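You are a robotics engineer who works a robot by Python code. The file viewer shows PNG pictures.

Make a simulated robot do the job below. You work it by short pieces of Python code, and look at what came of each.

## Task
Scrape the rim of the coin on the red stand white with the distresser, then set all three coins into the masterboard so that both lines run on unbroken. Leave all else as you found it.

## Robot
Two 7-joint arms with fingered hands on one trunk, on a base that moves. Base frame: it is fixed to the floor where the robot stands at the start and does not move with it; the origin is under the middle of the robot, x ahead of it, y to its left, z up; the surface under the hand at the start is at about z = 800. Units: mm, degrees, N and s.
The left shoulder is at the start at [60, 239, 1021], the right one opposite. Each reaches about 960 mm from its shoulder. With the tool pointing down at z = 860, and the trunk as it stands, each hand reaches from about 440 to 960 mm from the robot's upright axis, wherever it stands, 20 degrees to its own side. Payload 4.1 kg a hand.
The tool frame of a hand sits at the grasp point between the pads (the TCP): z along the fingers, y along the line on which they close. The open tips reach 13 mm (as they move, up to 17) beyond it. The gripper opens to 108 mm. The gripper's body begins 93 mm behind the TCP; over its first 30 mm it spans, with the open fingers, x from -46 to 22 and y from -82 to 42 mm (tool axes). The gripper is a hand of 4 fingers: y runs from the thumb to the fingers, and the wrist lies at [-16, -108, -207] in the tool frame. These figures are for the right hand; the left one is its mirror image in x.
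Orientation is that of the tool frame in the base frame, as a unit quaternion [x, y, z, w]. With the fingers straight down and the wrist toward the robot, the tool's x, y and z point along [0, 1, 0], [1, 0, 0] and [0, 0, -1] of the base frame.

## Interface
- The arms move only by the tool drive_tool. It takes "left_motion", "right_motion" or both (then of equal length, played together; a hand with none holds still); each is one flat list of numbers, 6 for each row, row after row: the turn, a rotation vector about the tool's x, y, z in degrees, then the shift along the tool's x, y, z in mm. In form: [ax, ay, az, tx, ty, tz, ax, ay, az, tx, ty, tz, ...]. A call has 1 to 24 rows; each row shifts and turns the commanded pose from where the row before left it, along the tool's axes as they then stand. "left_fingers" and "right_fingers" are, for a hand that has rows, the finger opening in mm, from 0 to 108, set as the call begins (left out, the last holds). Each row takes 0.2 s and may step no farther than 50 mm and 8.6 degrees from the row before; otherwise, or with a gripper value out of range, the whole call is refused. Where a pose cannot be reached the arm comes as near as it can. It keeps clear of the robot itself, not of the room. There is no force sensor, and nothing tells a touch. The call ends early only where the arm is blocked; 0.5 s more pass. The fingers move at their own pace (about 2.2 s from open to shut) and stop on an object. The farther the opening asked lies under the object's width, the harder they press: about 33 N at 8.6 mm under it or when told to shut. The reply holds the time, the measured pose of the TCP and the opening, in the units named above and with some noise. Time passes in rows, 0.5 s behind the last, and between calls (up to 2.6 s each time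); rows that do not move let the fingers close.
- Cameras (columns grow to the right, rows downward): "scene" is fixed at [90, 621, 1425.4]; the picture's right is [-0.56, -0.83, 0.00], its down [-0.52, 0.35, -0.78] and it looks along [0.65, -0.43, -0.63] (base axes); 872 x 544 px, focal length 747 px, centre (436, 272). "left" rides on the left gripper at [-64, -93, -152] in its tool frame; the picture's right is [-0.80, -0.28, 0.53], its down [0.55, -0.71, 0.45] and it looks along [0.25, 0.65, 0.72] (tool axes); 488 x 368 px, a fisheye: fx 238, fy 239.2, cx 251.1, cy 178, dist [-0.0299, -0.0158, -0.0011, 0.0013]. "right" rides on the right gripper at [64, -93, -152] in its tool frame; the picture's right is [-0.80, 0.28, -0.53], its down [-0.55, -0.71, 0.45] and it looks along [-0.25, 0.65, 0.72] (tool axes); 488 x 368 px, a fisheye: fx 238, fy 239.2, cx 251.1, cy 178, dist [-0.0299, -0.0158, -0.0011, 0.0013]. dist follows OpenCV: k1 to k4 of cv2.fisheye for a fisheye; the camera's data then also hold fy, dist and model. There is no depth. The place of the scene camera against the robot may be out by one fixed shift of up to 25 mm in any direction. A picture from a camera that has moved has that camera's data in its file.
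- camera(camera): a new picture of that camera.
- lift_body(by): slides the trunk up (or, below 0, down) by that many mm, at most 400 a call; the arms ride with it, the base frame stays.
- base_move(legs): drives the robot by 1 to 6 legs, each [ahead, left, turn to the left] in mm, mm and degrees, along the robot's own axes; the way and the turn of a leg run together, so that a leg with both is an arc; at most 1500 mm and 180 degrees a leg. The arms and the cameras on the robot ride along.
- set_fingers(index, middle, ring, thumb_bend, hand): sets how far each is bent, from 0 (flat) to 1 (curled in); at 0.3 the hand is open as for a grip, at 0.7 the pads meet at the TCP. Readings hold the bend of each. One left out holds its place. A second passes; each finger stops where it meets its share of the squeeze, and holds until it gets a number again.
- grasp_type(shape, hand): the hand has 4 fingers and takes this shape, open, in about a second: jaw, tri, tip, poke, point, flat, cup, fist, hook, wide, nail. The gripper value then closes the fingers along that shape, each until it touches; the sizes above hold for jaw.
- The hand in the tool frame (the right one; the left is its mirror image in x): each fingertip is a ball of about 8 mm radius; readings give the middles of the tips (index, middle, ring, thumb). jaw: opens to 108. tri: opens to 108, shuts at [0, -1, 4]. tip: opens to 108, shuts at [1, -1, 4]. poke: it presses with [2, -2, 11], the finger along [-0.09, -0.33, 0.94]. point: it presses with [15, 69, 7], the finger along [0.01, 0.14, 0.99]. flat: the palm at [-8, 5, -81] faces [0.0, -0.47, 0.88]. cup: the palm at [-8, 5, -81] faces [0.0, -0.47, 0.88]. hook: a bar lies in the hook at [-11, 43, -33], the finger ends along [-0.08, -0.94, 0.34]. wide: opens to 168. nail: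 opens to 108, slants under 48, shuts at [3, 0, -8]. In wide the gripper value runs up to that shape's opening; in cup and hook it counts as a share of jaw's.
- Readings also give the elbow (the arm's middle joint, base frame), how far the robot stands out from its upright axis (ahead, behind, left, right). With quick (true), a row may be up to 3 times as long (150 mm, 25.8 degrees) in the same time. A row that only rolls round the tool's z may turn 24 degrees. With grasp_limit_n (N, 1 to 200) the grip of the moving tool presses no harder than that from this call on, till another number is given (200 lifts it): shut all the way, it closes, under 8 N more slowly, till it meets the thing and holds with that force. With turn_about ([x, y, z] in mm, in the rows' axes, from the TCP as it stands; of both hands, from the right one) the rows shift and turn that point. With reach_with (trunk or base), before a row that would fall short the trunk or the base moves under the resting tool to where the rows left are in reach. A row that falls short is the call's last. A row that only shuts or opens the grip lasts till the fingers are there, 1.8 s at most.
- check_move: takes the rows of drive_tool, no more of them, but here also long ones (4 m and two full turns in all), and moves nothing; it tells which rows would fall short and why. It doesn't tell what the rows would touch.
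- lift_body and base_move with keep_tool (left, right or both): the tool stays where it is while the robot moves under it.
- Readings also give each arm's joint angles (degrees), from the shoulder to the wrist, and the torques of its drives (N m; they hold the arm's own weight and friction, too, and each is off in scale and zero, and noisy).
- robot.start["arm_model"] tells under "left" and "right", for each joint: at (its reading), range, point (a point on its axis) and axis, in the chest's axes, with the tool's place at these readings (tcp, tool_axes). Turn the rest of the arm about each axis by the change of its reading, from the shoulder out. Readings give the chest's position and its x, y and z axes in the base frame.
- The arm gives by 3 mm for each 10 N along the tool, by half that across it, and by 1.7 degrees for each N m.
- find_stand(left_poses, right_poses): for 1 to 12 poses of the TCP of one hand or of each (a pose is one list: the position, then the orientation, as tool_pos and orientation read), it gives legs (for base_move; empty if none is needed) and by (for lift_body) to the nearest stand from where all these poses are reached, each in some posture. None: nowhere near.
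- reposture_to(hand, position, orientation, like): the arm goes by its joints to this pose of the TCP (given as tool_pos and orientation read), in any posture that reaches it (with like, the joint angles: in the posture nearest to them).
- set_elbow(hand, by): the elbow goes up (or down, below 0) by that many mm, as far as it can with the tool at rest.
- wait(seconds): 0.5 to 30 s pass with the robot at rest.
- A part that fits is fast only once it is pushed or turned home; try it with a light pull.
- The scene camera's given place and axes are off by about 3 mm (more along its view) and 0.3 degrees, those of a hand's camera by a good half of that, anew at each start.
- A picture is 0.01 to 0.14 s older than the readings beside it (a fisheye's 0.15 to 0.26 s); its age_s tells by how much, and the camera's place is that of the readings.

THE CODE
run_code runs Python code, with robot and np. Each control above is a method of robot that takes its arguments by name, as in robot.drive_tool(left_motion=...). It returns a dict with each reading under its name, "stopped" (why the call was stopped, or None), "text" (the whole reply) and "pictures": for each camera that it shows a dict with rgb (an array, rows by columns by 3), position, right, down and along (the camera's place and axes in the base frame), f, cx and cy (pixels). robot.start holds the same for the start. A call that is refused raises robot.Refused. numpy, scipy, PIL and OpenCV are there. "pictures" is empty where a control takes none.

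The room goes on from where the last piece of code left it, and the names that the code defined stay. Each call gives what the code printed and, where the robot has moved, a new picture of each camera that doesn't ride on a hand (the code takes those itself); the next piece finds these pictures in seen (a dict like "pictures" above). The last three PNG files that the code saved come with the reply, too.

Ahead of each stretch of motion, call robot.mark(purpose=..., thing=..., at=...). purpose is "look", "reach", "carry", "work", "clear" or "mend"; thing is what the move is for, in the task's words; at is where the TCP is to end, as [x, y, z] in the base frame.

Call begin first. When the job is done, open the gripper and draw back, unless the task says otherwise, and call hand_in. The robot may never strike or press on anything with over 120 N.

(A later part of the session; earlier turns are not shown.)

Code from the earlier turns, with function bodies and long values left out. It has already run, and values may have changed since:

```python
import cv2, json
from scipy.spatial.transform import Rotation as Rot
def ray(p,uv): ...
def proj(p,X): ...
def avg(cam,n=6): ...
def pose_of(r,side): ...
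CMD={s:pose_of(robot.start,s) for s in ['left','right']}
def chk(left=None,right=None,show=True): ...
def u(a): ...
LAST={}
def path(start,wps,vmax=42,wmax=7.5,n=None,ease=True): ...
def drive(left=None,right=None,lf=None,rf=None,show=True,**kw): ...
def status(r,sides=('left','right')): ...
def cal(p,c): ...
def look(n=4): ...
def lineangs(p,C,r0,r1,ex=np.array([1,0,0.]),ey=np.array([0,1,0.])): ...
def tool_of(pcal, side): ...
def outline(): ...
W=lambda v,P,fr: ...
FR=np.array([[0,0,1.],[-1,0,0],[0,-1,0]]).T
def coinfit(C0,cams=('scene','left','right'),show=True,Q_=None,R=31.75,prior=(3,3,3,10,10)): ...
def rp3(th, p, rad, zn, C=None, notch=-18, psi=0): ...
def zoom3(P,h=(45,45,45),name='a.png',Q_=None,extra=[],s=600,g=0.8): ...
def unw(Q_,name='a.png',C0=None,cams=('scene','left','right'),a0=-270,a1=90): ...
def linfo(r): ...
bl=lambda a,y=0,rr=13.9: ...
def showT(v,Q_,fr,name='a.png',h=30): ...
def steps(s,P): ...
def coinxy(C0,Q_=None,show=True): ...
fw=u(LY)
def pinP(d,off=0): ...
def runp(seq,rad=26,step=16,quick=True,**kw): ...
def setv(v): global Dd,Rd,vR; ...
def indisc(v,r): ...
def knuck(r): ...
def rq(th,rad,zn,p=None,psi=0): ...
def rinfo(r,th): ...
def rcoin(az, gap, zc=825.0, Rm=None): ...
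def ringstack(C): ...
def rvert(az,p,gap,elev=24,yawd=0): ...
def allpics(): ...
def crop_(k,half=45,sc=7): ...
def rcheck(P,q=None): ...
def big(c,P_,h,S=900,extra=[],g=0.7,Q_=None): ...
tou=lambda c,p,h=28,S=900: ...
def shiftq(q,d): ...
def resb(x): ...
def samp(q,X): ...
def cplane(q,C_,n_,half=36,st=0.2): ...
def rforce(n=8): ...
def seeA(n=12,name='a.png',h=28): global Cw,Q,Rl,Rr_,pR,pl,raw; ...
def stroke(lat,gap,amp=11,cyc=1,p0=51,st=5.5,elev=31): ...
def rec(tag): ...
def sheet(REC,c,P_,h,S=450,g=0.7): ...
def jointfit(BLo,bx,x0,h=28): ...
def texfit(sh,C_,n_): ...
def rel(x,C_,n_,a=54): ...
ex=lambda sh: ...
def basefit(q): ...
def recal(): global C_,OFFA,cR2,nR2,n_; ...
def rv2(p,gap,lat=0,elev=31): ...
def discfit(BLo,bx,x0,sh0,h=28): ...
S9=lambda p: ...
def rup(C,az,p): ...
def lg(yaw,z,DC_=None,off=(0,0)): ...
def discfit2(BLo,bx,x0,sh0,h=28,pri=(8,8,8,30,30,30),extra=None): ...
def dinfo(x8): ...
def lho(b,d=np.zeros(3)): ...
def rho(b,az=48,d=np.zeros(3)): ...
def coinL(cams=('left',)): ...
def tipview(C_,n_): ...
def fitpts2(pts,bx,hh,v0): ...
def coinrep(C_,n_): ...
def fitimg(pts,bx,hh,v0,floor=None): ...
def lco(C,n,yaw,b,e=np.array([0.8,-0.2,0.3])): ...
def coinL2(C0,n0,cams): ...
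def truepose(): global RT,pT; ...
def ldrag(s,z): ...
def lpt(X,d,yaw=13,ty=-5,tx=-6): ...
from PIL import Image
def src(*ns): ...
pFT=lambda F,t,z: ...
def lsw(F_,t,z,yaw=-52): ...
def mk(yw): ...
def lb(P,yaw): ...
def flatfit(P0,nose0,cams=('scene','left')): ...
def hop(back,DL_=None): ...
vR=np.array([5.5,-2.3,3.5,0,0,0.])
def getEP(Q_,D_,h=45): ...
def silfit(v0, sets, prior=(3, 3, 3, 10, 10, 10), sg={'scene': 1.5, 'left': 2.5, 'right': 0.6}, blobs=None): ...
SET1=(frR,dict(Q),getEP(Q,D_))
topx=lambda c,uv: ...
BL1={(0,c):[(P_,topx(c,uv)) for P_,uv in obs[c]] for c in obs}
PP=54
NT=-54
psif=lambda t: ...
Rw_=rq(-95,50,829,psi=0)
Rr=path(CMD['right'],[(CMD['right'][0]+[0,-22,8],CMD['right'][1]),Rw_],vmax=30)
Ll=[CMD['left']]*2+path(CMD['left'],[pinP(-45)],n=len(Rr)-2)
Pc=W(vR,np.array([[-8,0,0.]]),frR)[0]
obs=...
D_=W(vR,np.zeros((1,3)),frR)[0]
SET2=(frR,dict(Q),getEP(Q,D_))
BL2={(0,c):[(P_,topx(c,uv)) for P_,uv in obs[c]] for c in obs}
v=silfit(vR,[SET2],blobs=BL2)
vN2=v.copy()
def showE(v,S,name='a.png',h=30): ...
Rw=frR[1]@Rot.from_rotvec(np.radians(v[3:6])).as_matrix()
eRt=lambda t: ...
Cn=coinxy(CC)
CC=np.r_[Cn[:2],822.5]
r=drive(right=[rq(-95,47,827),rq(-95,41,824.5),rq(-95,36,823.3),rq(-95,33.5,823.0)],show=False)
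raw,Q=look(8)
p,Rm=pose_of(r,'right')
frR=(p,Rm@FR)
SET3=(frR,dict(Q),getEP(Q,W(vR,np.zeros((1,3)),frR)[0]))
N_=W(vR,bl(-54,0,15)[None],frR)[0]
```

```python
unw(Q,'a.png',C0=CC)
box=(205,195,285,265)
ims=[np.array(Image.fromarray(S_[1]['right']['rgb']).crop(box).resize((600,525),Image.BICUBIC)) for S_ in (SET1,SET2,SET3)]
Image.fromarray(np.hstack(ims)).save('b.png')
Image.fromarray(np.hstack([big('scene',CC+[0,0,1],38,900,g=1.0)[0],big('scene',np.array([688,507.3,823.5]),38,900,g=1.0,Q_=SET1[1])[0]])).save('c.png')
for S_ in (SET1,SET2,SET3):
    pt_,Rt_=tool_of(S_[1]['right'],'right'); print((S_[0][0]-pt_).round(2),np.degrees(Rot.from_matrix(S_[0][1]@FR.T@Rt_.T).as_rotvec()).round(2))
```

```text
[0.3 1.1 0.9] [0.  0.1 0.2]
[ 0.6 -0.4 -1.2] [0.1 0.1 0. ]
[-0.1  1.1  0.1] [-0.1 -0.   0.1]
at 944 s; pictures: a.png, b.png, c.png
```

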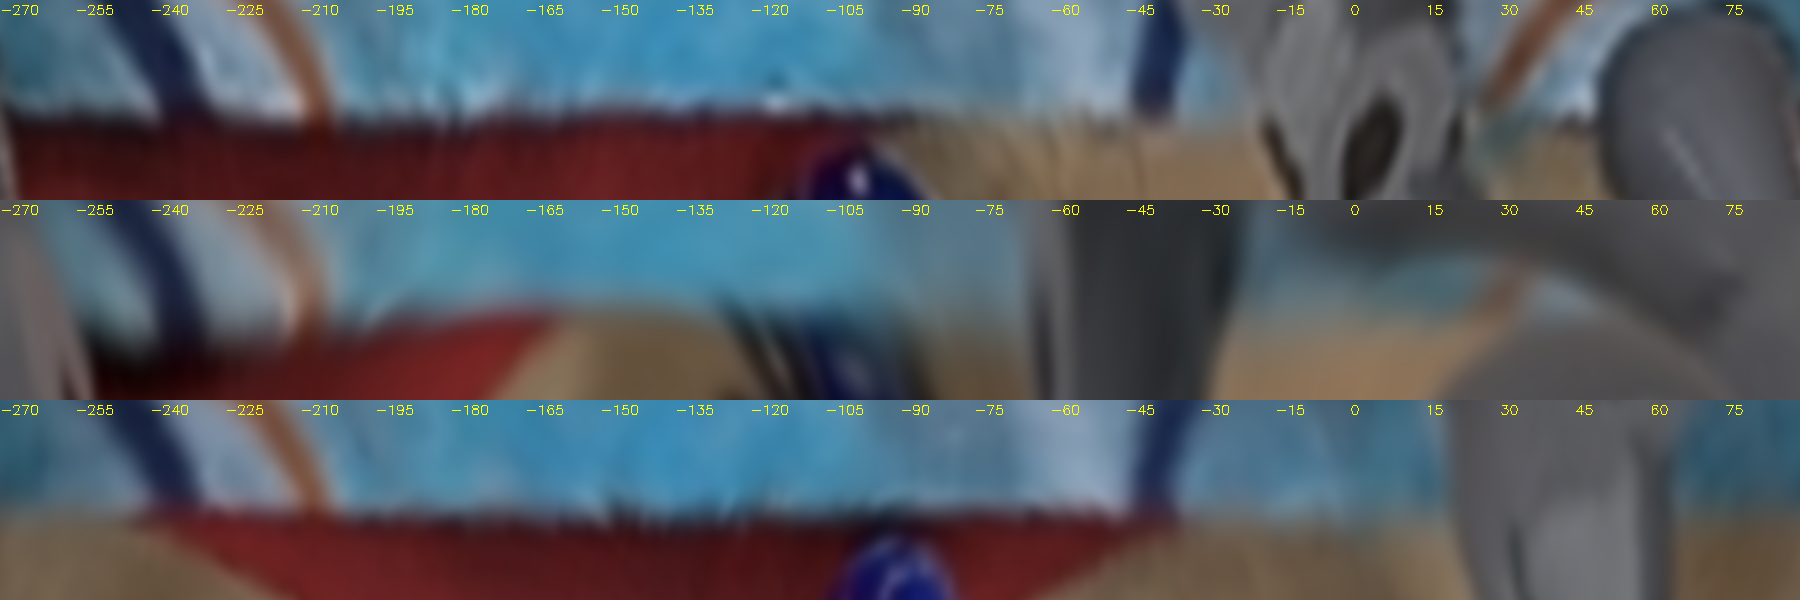

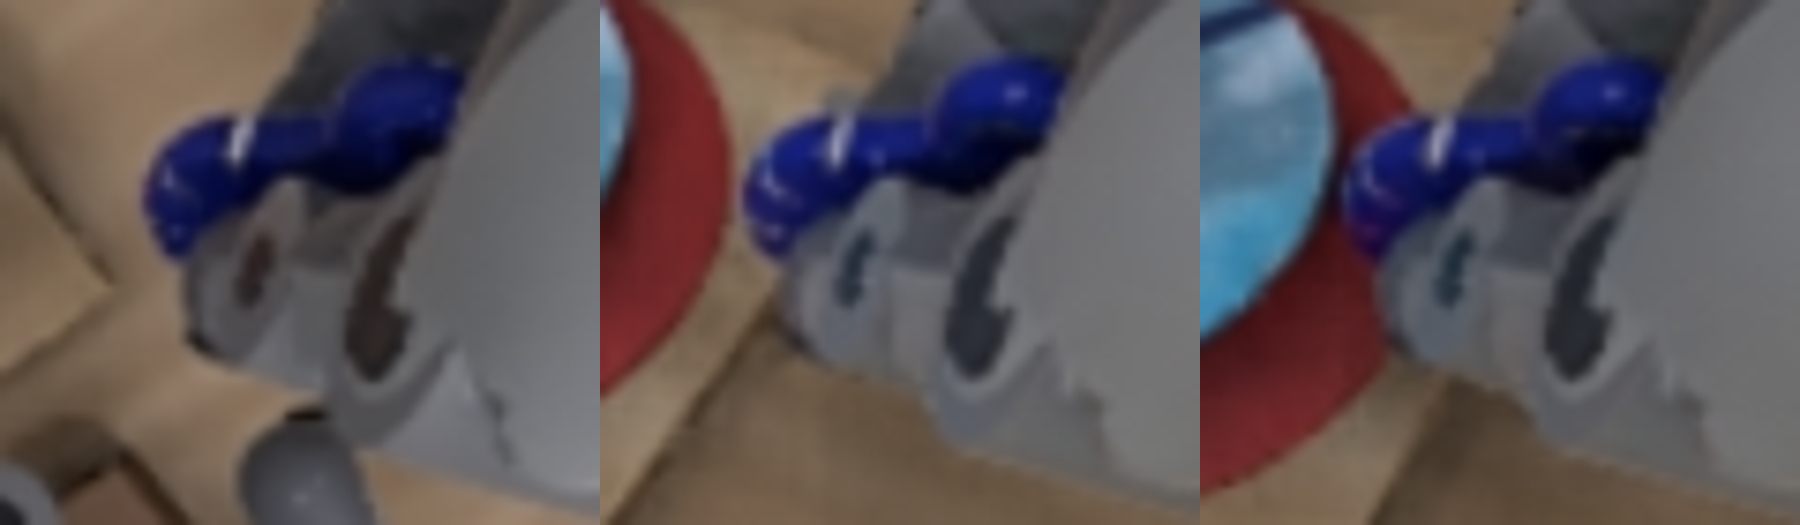

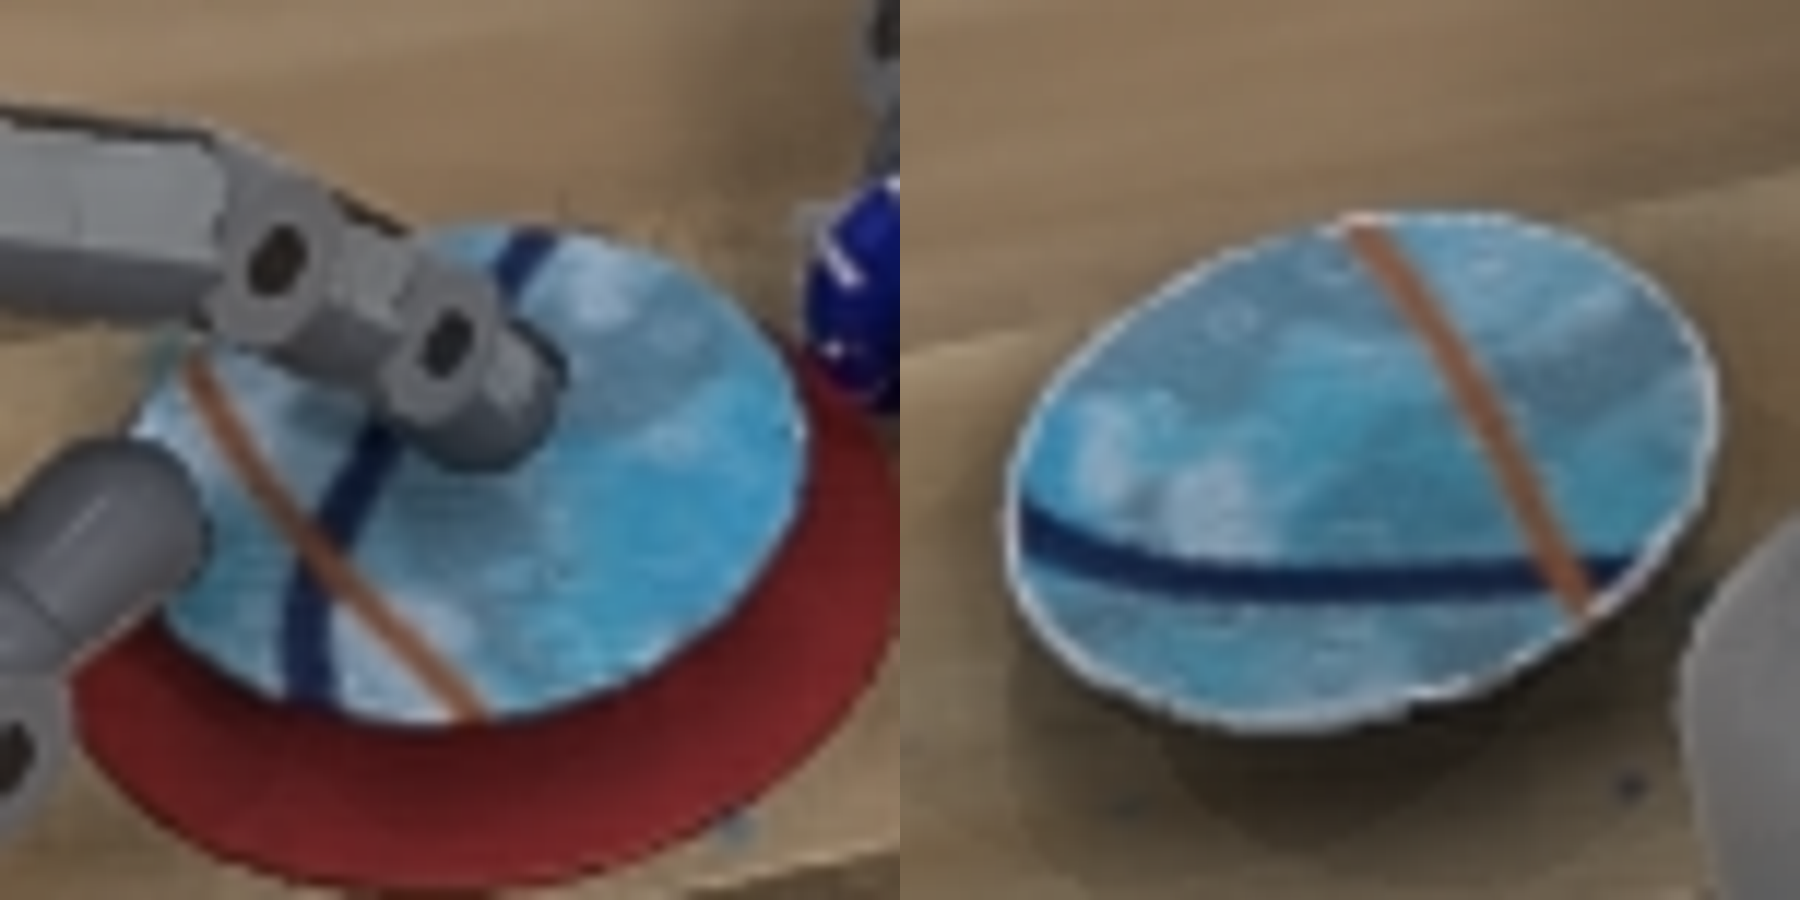

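```python
def frQ(Q_): pt_,Rt_=tool_of(Q_['right'],'right'); return (pt_,Rt_@FR)
S1,S2,S3=[(frQ(S_[1]),S_[1],S_[2]) for S_ in (SET1,SET2,SET3)]
S3[2]['right']=S3[2]['right'][:0]
BLa={**BL1,**{(1,c):b for (_,c),b in BL2.items()}}
v=silfit(vN2,[S1,S2],blobs=BLa); setv(v); vN3=v.copy()
def gray_b(q):
    a=np.asarray(q['rgb'],np.float32); return cv2.GaussianBlur(a[...,0]*0.5+a[...,1]*0.5,(0,0),0.6)
REF=gray_b(S3[1]['right']); TB=(232,211,268,222)
def dshift(q,ref=None,tb=None):
    ref=REF if ref is None else ref; tb=TB if tb is None else tb; U=8; m=6
    T=cv2.resize(ref[tb[1]:tb[3],tb[0]:tb[2]],None,fx=U,fy=U,interpolation=cv2.INTER_CUBIC); I=cv2.resize(gray_b(q)[tb[1]-m:tb[3]+m,tb[0]-m:tb[2]+m],None,fx=U,fy=U,interpolation=cv2.INTER_CUBIC)
    Rr_=cv2.matchTemplate(I,T,cv2.TM_CCOEFF_NORMED); j,i=np.unravel_index(Rr_.argmax(),Rr_.shape); return np.array([i/U-m,j/U-m]),Rr_.max()
print([dshift(S_[1]['right']) for S_ in (S1,S2,S3)])
def depth(Q_,C0=None,show=True):
    q=Q_['right']; fr_=frQ(Q_); C0=CC if C0 is None else C0
    c=coinfit([C0[0],C0[1],823.5],('right',),prior=(5,5,0.01,0.01,0.01),show=False,Q_=Q_); c=coinfit(c[:3],('right',),prior=(5,5,0.01,0.01,0.01),show=False,Q_=Q_)[:3]
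    D=W(vR,np.zeros((1,3)),fr_)[0]; n=W(vR,bl(-54,0,14.7)[None],fr_)[0]; sh,sc=dshift(q)
    er=np.r_[(D-c)[:2]/np.linalg.norm((D-c)[:2]),0]; et=np.cross([0,0,1.],er); P_=W(vR,bl(-126,0,13)[None],fr_)[0]
    J=np.stack([proj(q,P_+e)[0]-proj(q,P_)[0] for e in (er,et)],1); d=np.linalg.solve(J,sh)
    dep=46.45-(np.linalg.norm((D-c)[:2])+d[0]); th=np.degrees(np.arctan2(er[1],er[0]))
    if show: print('th %.0f depth %.2f (disc moved rad %.2f tan %.2f, match %.2f) notch z %.1f coin'%(th,dep,d[0],d[1],sc,n[2]),c[:2].round(1),lineangs(q,c,27,30))
    return dep,c,n[2]
depth(S3[1])
# notch height against the rim in the left and scene pictures
for c,uv in (('left',(365,272)),('scene',(395,353))):
    h={'left':18,'scene':14}[c]; o_=proj(Q[c],N_)[0].astype(int)-h; px=(np.array(uv)+0.5)/(300/h)-0.5+o_
    cf=coinfit([CC[0],CC[1],823.5],(c,),prior=(5,5,0.01,0.01,0.01),show=False)[:3]; d=ray(Q[c],px[None])[0]; P_=Q[c]['position']
    out=[]
    for z in (821,822,823,824,825):
        X=P_+d*(z-P_[2])/d[2]-cf; out.append((z,round(np.hypot(*X[:2]),1),round(np.degrees(np.arctan2(X[1],X[0])))))
    print(c,out)
```

```text
[ 3.7 -1.3  0.2 -1.3 -6.   0.  -0.1 -0.2  0.4 -1.6 -0.1  0.   0.7  0.2 -0.   2.6  0.  -0.1] sd [1.  0.4 0.7 1.3 0.8 0.8] rms 1.04 [((0, 'scene'), 23), ((0, 'left'), 26), ((0, 'right'), 18), ((1, 'scene'), 18), ((1, 'left'), 13), ((1, 'right'), 15)]
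[(array([0.1, 0. ]), np.float32(0.98754084)), (array([ 0. , -0.1]), np.float32(0.99320656)), (array([0., 0.]), np.float32(0.9997002))]
th -95 depth -3.56 (disc moved rad 0.00 tan -0.00, match 1.00) notch z 823.5 coin [654.9 402.9] {'navy': [-38.7, 122.3], 'orange': [149.2]}
left [(821, np.float64(40.2), -95), (822, np.float64(38.6), -97), (823, np.float64(37.0), -99), (824, np.float64(35.5), -101), (825, np.float64(34.0), -102)]
scene [(821, np.float64(37.5), -95), (822, np.float64(37.1), -96), (823, np.float64(36.8), -98), (824, np.float64(36.5), -99), (825, np.float64(36.2), -101)]
at 944 s; pictures: none, as the robot has not moved
```

```python
def meas(n=4):
    global raw,Q
    raw={'right':avg('right',n)}; Q={'right':cal(raw['right'],'right')}; return depth(Q)
r=drive(right=[rq(t,rad,822.6) for t,rad in ((-95,32),(-97,30.5),(-100,29.5),(-103,29),(-106,28.5))],show=False); rinfo(r,-106); meas()
r=drive(right=[rq(t,rad,822.6) for t,rad in ((-103,28.2),(-99,28),(-95,27.8))],show=False); rinfo(r,-95); linfo(r)
raw,Q=look(8); depth(Q); N_=W(vR,bl(-54,0,15)[None],frQ(Q))[0]
Image.fromarray(np.hstack([big(c,N_,h,600)[0] for c,h in (('scene',14),('left',18),('right',20))])).save('b.png')
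```

```text
th -106 err rad 0.9 tan -0.2 z 0.2 notch r 29.4 th -107 z 822.9 wrist [-0.71, -0.09, 0.02] tips [[1.2, 7.7, 3.8], [1.2, -9.3, 2.6]]
th -105 depth 1.36 (disc moved rad -0.09 tan -0.02, match 0.99) notch z 822.8 coin [654.3 402.9] {'navy': [-39.2, 49.6, 121.7], 'orange': [148.7]}
th -95 err rad 1.9 tan -0.6 z -0.5 notch r 29.7 th -96 z 822.1 wrist [-0.8, -0.11, 0.1] tips [[1.2, 7.7, 3.8], [1.2, -9.3, 2.6]]
   ball [657.9 400.9 827.2] F [  1.4   3.2 -31.9] bend 0.26 tcp [637.7 466.9 805.9]
th -95 depth 0.45 (disc moved rad 0.22 tan -0.08, match 0.99) notch z 823.8 coin [654.4 402.8] {'navy': [-37.2, 122.1], 'orange': [149.6]}
at 947 s; pictures: scene, b.png
```

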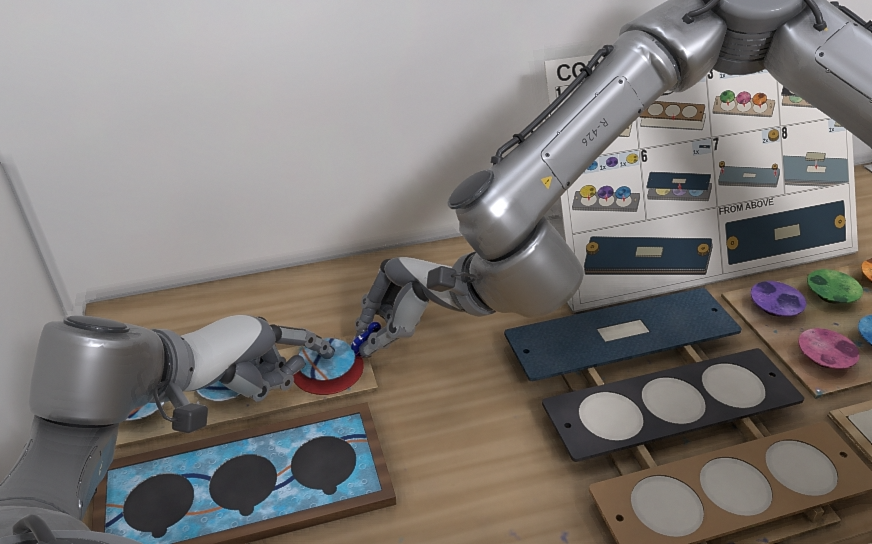

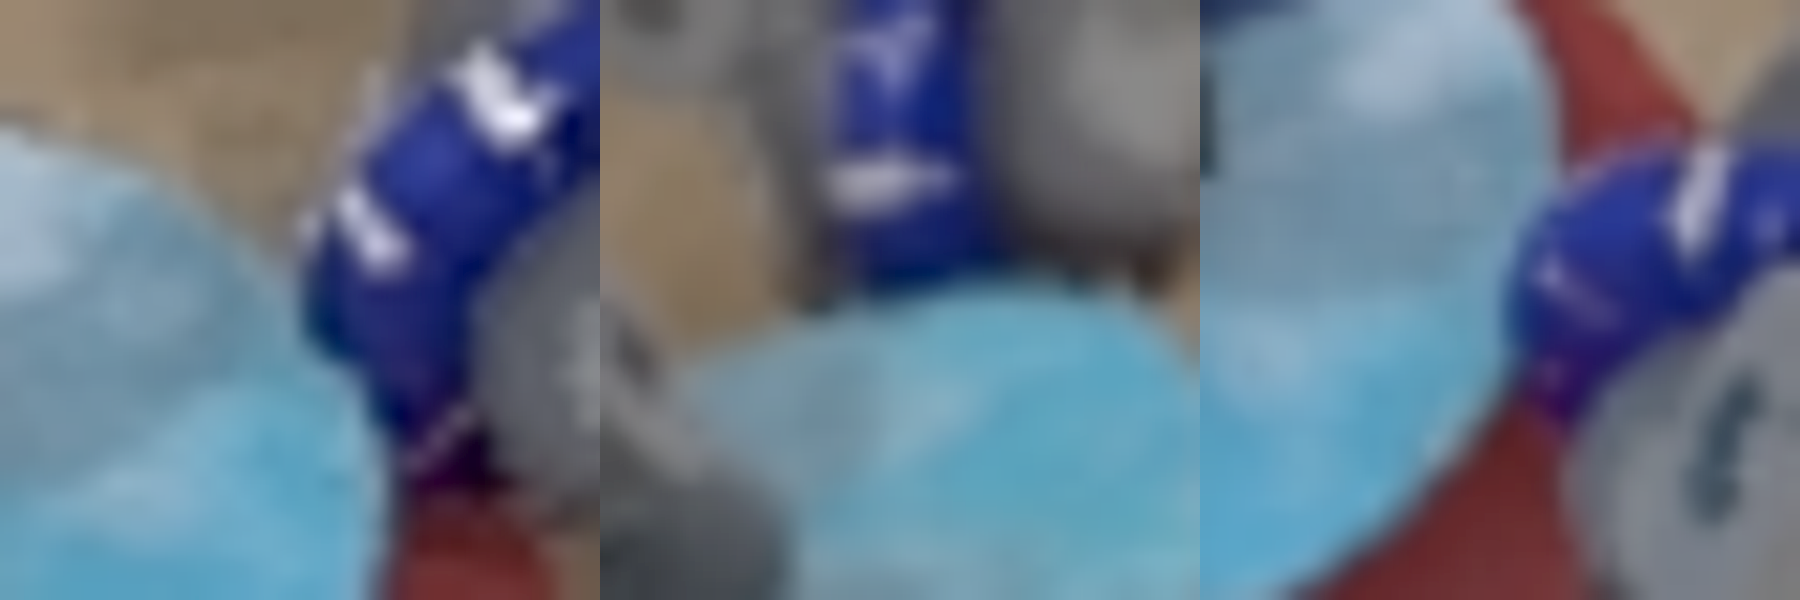

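```python
def depth(Q_,C0=None,show=True):
    q=Q_['right']; fr_=frQ(Q_); C0=CC if C0 is None else C0
    c=coinfit([C0[0],C0[1],823.5],('right',),prior=(5,5,1.5,0.01,0.01),show=False,Q_=Q_); c=coinfit(c[:3],('right',),prior=(5,5,1.5,0.01,0.01),show=False,Q_=Q_)[:3]
    D=W(vR,np.zeros((1,3)),fr_)[0]; n=W(vR,bl(-54,0,14.7)[None],fr_)[0]; sh,sc=dshift(q)
    er=np.r_[(D-c)[:2]/np.linalg.norm((D-c)[:2]),0]; et=np.cross([0,0,1.],er); P_=W(vR,bl(-126,0,13)[None],fr_)[0]
    J=np.stack([proj(q,P_+e)[0]-proj(q,P_)[0] for e in (er,et)],1); d=np.linalg.solve(J,sh)
    th=np.degrees(np.arctan2(er[1],er[0]))
    # rim brought to the notch's own height along the ray, as it must be when seated
    rim=c+31.75*er; dr=rim-q['position']; X=q['position']+dr*(n[2]+0.9-q['position'][2])/dr[2]
    dep=14.7-((D-X)@er+d[0])
    if show: print('th %.0f depth %.2f (disc moved rad %.2f tan %.2f, match %.2f) notch-rim z %.1f coin'%(th,dep,d[0],d[1],sc,n[2]+0.9-c[2]),c.round(1),lineangs(q,c,27,30))
    return dep,c,n[2]
depth(S3[1]); depth(Q); QA=dict(Q)
L,R_=runp([(-95,-120,822.6),(-120,-72,822.6),(-72,-120,822.6),(-120,-95,822.6)],rad=27.0,step=8,quick=False,lean=2.0,tl=0.8,d=29,lead=0.8)
print(len(L),steps('right',R_))
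r=drive(L,R_,show=False); rinfo(r,-95); linfo(r)
raw,Q=look(8); depth(Q); N_=W(vR,bl(-54,0,15)[None],frQ(Q))[0]
Image.fromarray(np.hstack([big(c,N_,h,600)[0] for c,h in (('scene',14),('left',18),('right',20))])).save('b.png')
zoom3(CC,(45,55,55),'a.png')
```

```text
th -95 depth -3.19 (disc moved rad 0.00 tan -0.00, match 1.00) notch-rim z 0.1 coin [654.4 402.6 824.3] {'navy': [-39.0, 122.8], 'orange': [149.6]}
th -94 depth 1.03 (disc moved rad 0.22 tan -0.08, match 0.99) notch-rim z -0.8 coin [653.3 402.1 825.4] {'navy': [-38.2, 123.3], 'orange': [150.4]}
20 (np.float64(7.8), np.float64(7.0))
th -95 err rad 1.7 tan 0.5 z 1.0 notch r 28.8 th -93 z 823.6 wrist [-0.64, 0.38, 0.08] tips [[1.2, 7.7, 3.8], [1.2, -9.3, 2.6]]
   ball [657.2 401.6 826.7] F [ -4.3   2.9 -31. ] bend 0.26 tcp [636.1 467.4 805.6]
th -92 depth 0.67 (disc moved rad 0.31 tan -0.07, match 0.98) notch-rim z -0.8 coin [653.2 406.1 824.3] {'navy': [-36.9, 124.5], 'orange': [151.8]}
at 951 s; pictures: scene, b.png, a.png
```

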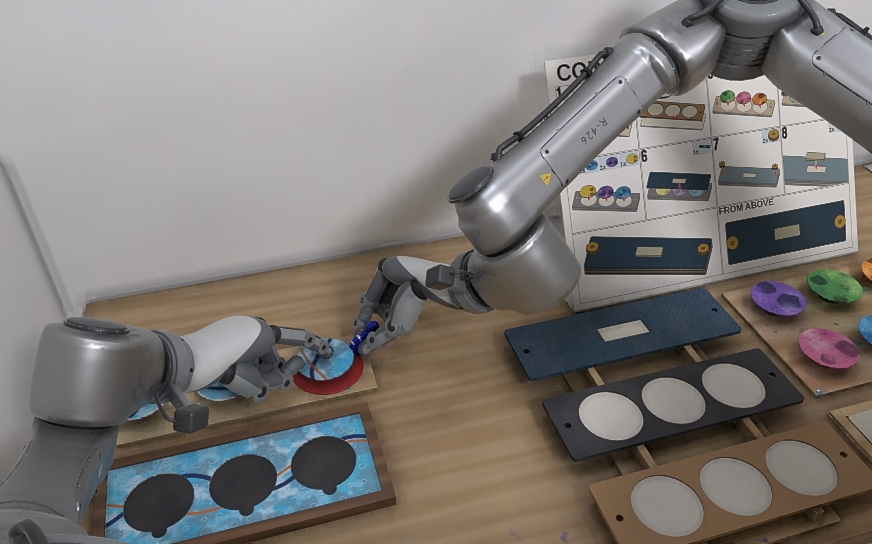

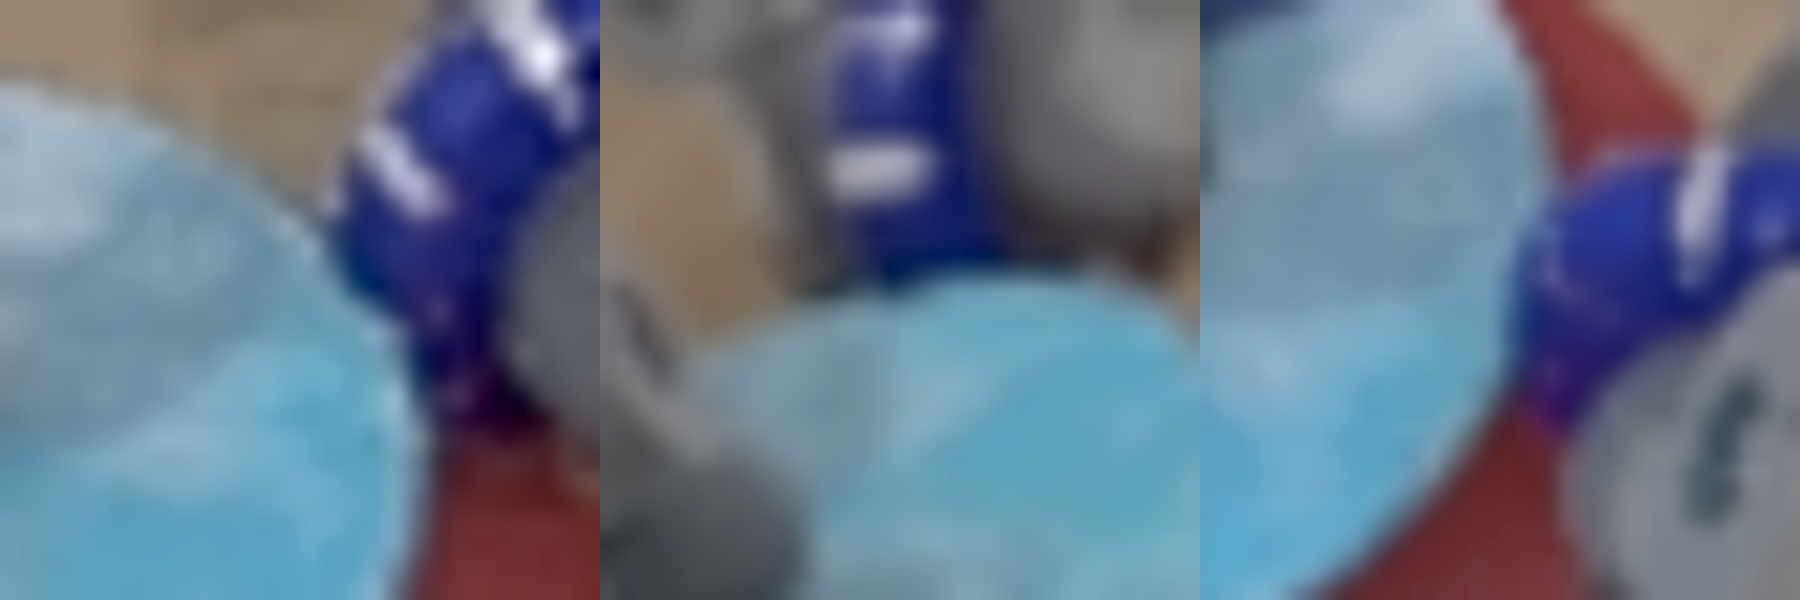

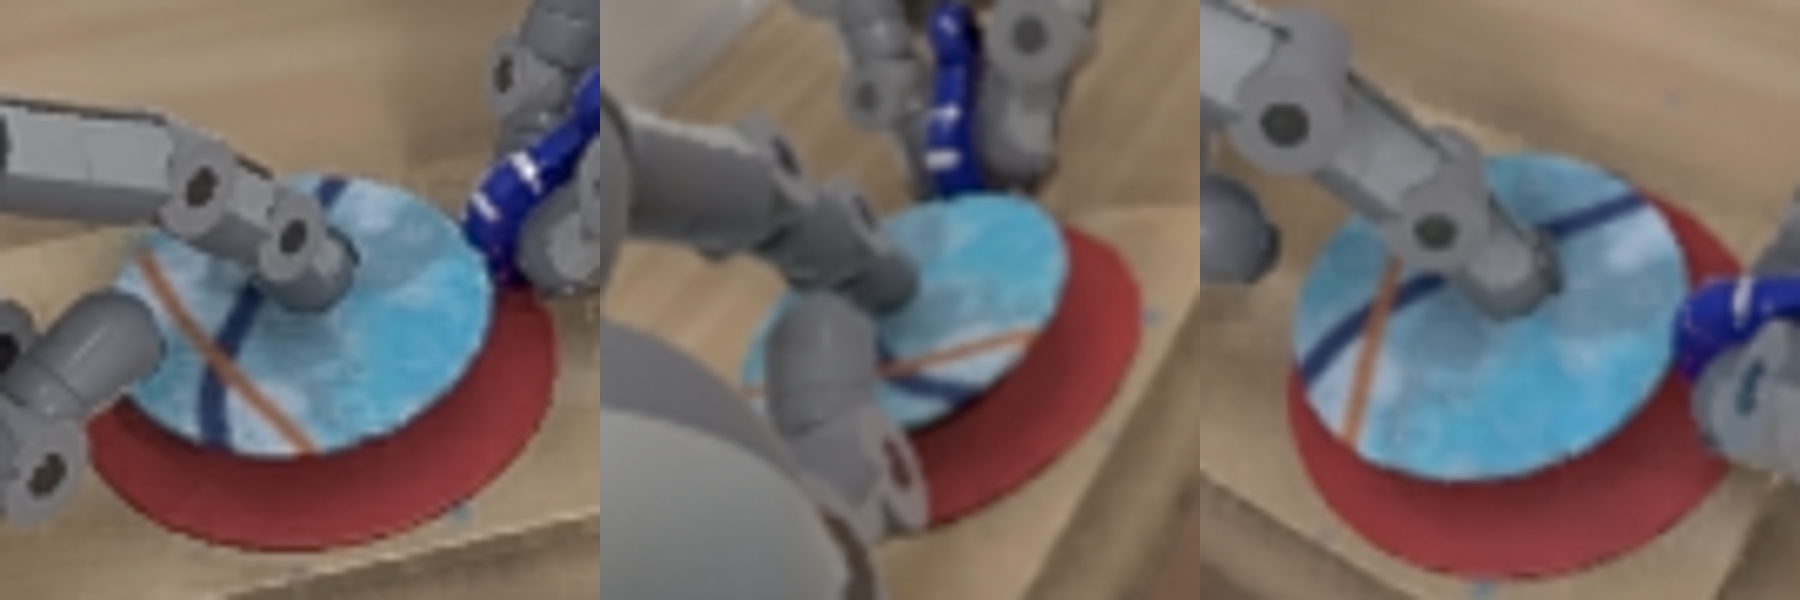

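```python
Cn=coinxy(CC,show=False); print(Cn); CC=Cn.copy()
def sdepth(Q_,ref):
    # scene camera: shift of the disc's stripes and of the coin against a reference picture
    g=lambda q:gray_b(q)
    a,_=dshift(Q_['scene'],g(ref['scene']),(358,327,376,343)); b,_=dshift(Q_['scene'],g(ref['scene']),(326,358,352,378)); return a,b
QB=dict(Q); prof=[]
def probe(z,th=-95,rad=28.0,s=1,p=None):
    global raw,Q
    P=[rq(th+5*s,31.5,(z+probe.z)/2,p=p),rq(th+6*s,31.5,z,p=p),rq(th+5*s,29.8,z,p=p),rq(th+2.5*s,rad+0.6,z,p=p),rq(th,rad,z,p=p)]; probe.z=z
    r=drive(right=P,show=False)
    raw={c:avg(c,4) for c in ('right','scene')}; Q={c:cal(raw[c],c) for c in raw}
    print('z',z,end=' '); d=depth(Q); print('    scene',*sdepth(Q,QB),r['right_joint torques'][4:]); prof.append((z,d[0],dict(Q))); return r
probe.z=822.6
for z in (825.6,824.4,823.5,822.0): r=probe(z)
Image.fromarray(np.vstack([np.hstack([np.array(Image.fromarray(q_[c]['rgb']).crop(bx).resize((450,450),Image.BICUBIC)) for _,_,q_ in prof]) for c,bx in (('scene',(342,330,372,360)),('right',(208,205,243,240)))])).save('a.png')
```

```text
[653.9 405.4 822.5]
z 825.6 th -93 depth 0.86 (disc moved rad 0.28 tan 0.05, match 0.99) notch-rim z 2.6 coin [652.8 404.8 824. ] {'navy': [-38.9, 123.0], 'orange': [150.1]}
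    scene [ 0.1 -1.9] [-0.1  0.1] [-0.63, -1.61, 0.15]
z 824.4 th -93 depth 0.59 (disc moved rad 0.28 tan 0.05, match 0.98) notch-rim z 1.3 coin [652.1 406.3 824.8] {'navy': [-38.2, 123.8], 'orange': [150.6]}
    scene [ 0.6 -0.9] [-0.1  0.1] [-0.58, -1.11, 0.1]
z 823.5 th -94 depth 1.59 (disc moved rad 0.38 tan 0.07, match 0.98) notch-rim z 0.5 coin [654.8 406.  824.3] {'navy': [-38.0, 123.0], 'orange': [150.0]}
    scene [-0.2  0.5] [-0.1  0.1] [-0.69, -1.17, 0.08]
z 822.0 th -93 depth -0.45 (disc moved rad 0.50 tan -0.04, match 0.97) notch-rim z -1.8 coin [654.4 405.1 825.4] {'navy': [-38.7, 58.5, 123.4], 'orange': [150.4]}
    scene [0.8 0.6] [-0.1  0.1] [-0.74, -1.59, 0.2]
at 957 s; pictures: scene, a.png
```

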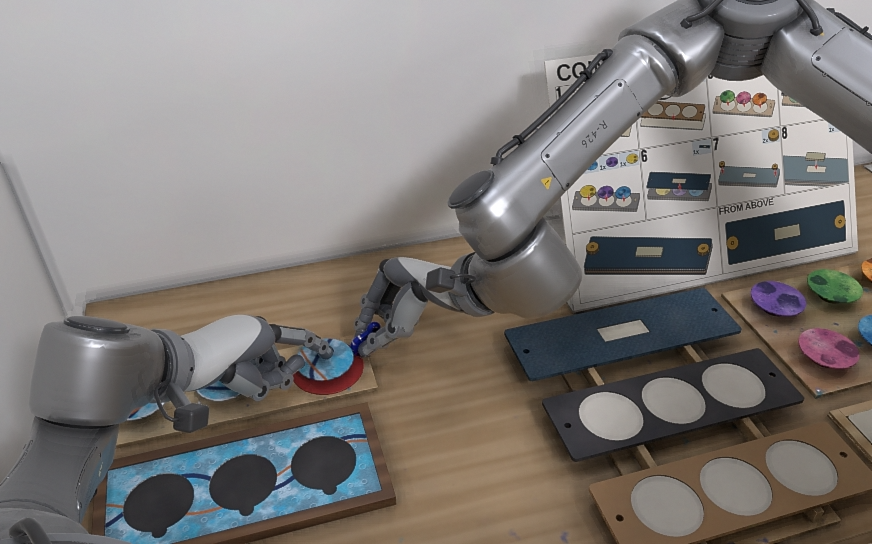

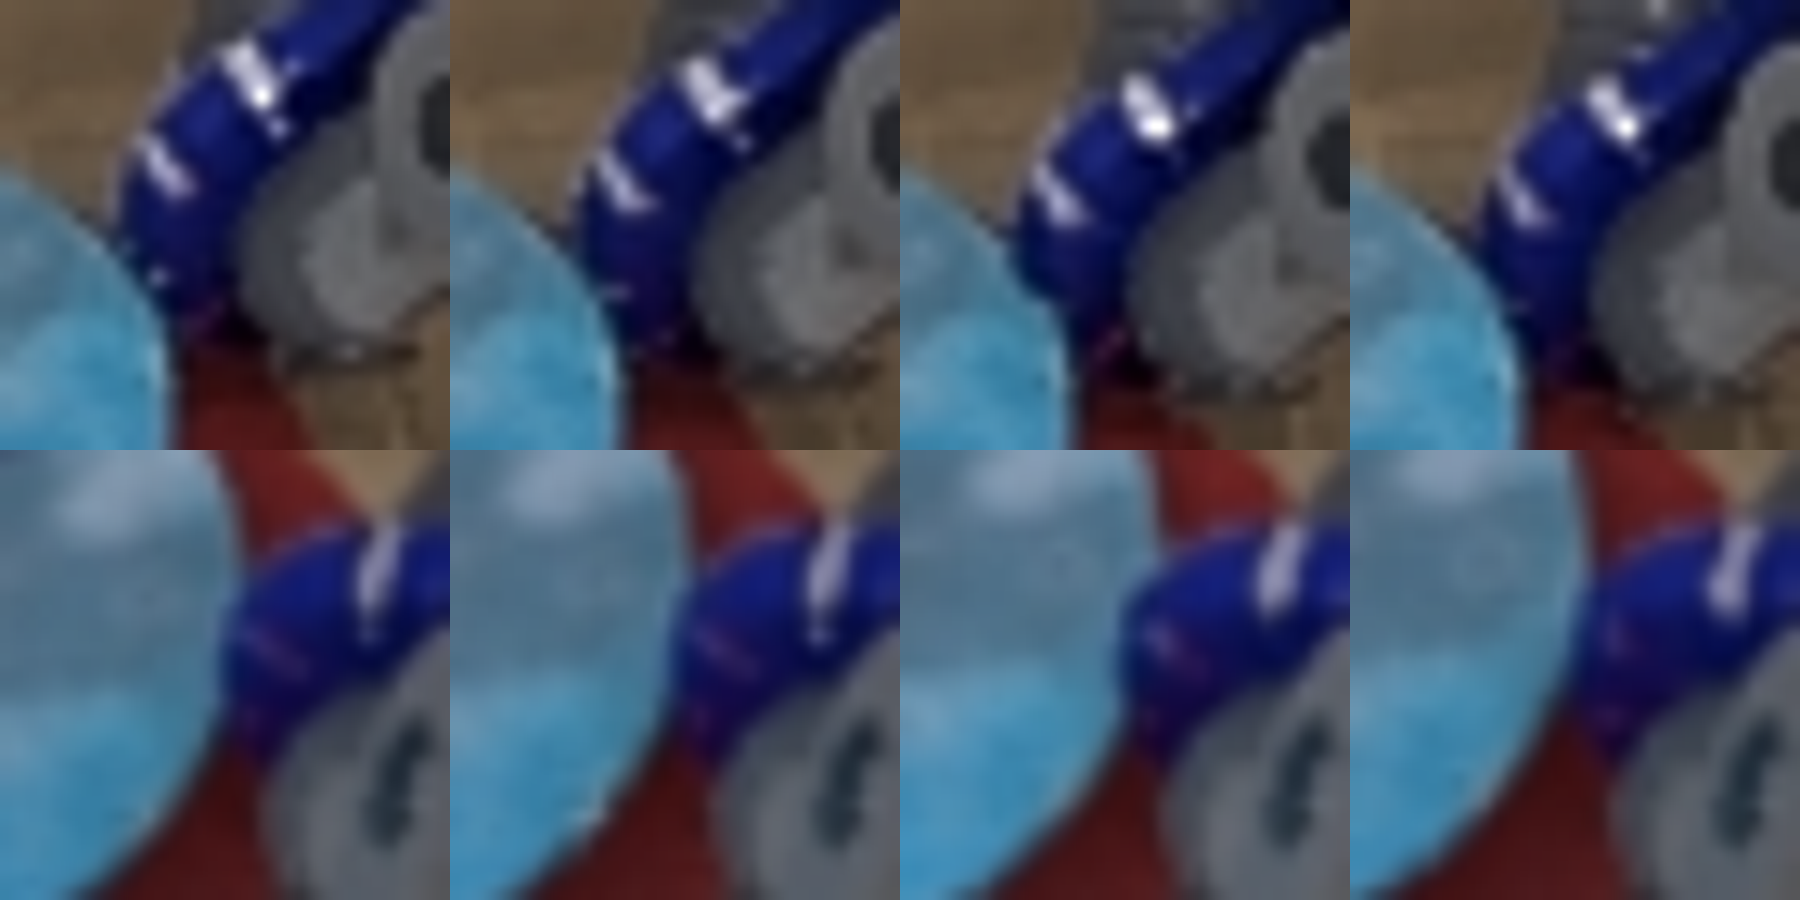

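```python
def rq2(th,rad,zn,p=None,psi=0,roll=0):
    P_,R_=rp3(th,PP if p is None else p,rad,zn,notch=NT,psi=psi); N=np.array([CC[0],CC[1],zn])+rad*u(th); A=Rot.from_rotvec(np.radians(roll)*u(th)).as_matrix()
    return N+A@(P_-N)-eRt(th),A@R_
def strokes(seq,rad,z,step=8.0,lean=4.0,tl=0.8,d=29,roll=0,p=None,lead=0.6):
    L=[];R_=[]
    for t0,t1 in zip(seq[:-1],seq[1:]):
        n=int(np.ceil(abs(t1-t0)/step)); s=np.sign(t1-t0)
        for i in range(1,n+1):
            t=t0+(t1-t0)*i/n; k=min(1,i/2)*2-1; P_,Rm=rq2(t,rad,z,p=p,psi=psif(t),roll=roll); R_.append((P_+lead*k*s*u(t+90),Rm)); L.append(pinP(d,lean*u(t)-tl*k*s*u(t+90)-1.5*fw))
    return L,R_
def m2(n=4):
    global raw,Q
    raw={c:avg(c,n) for c in ('right','scene')}; Q={c:cal(raw[c],c) for c in raw}
    d=depth(Q); a,b=sdepth(Q,QB); print('    scene disc',a,'coin',b,'-> deeper by %.2f mm'%((b[0]-a[0])*1.15),LAST['r']['right_joint torques'][4:]); prof.append((0,d[0],dict(Q)))
def showprof(k=4):
    Image.fromarray(np.vstack([np.hstack([np.array(Image.fromarray(q_[c]['rgb']).crop(bx).resize((450,450),Image.BICUBIC)) for _,_,q_ in prof[-k:]]) for c,bx in (('scene',(335,325,380,370)),('right',(198,195,253,250)))])).save('a.png')
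r=drive(right=[rq(-92,31.5,822.6),rq(-90,31.5,823.4),rq(-91,29.8,823.4),rq(-93,28.6,823.4),rq(-95,28,823.4)],show=False); m2()
for roll in (0,4,-4):
    L,R_=strokes([-95,-116,-74,-95],27.3,823.3,step=7.2,roll=roll)
    r=drive(L,R_,show=False); print('roll',roll,end=' '); m2()
showprof()
```

```text
th -93 depth 1.56 (disc moved rad 0.31 tan -0.07, match 0.98) notch-rim z 0.5 coin [652.8 405.  823.7] {'navy': [-38.2, 123.2], 'orange': [150.1]}
    scene disc [-0.5  0. ] coin [-0.1  0.1] -> deeper by 0.43 mm [-0.7, -0.61, 0.1]
roll 0 th -94 depth 1.82 (disc moved rad 0.69 tan 0.01, match 0.95) notch-rim z 0.5 coin [652.5 405.2 823.4] {'navy': [-39.4, 57.1, 122.3], 'orange': [149.4]}
    scene disc [-0.4  0.5] coin [-0.2  0.2] -> deeper by 0.14 mm [-0.86, -1.79, 0.15]
roll 4 th -94 depth 2.29 (disc moved rad 0.66 tan -0.25, match 0.95) notch-rim z 0.1 coin [652.8 405.7 824.9] {'navy': [-39.3, 121.7], 'orange': [148.8]}
    scene disc [0.4 2. ] coin [-0.4  0.4] -> deeper by -0.86 mm [-0.71, -0.67, 0.1]
Traceback (most recent call last):
  File "code594", line 20, in <module>
    r=drive(L,R_,show=False); print('roll',roll,end=' '); m2()
  File "code15", line 27, in drive
    r=robot.drive_tool(**a); LAST['r']=r
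Refused: row 1 steps farther than a row can; nothing moved
at 964 s; pictures: scene
```

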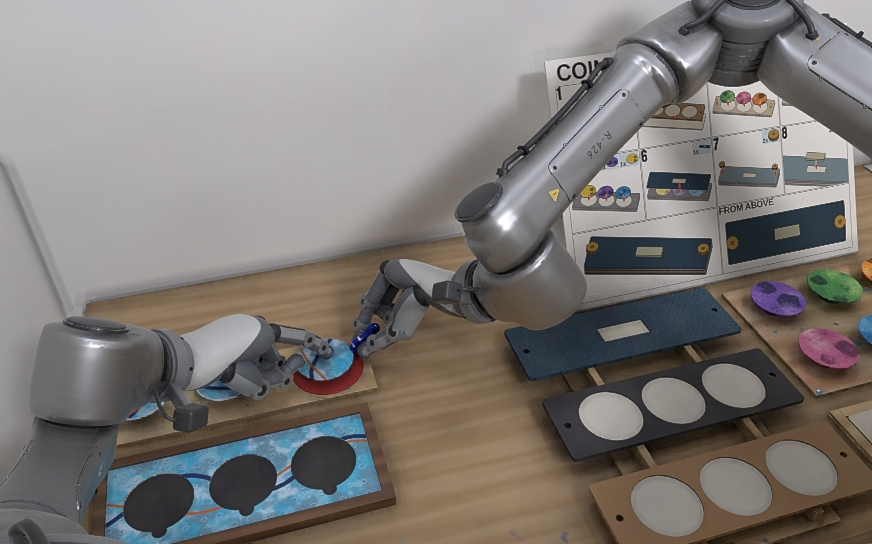

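```python
showprof(3); raw,Q=look(8); unw(Q,'b.png',C0=CC); N_=W(vR,bl(-54,0,15)[None],frQ(Q))[0]
Image.fromarray(np.hstack([big(c,N_,h,600)[0] for c,h in (('scene',14),('left',18),('right',20))])).save('c.png')
```

```text
at 964 s; pictures: a.png, b.png, c.png
```

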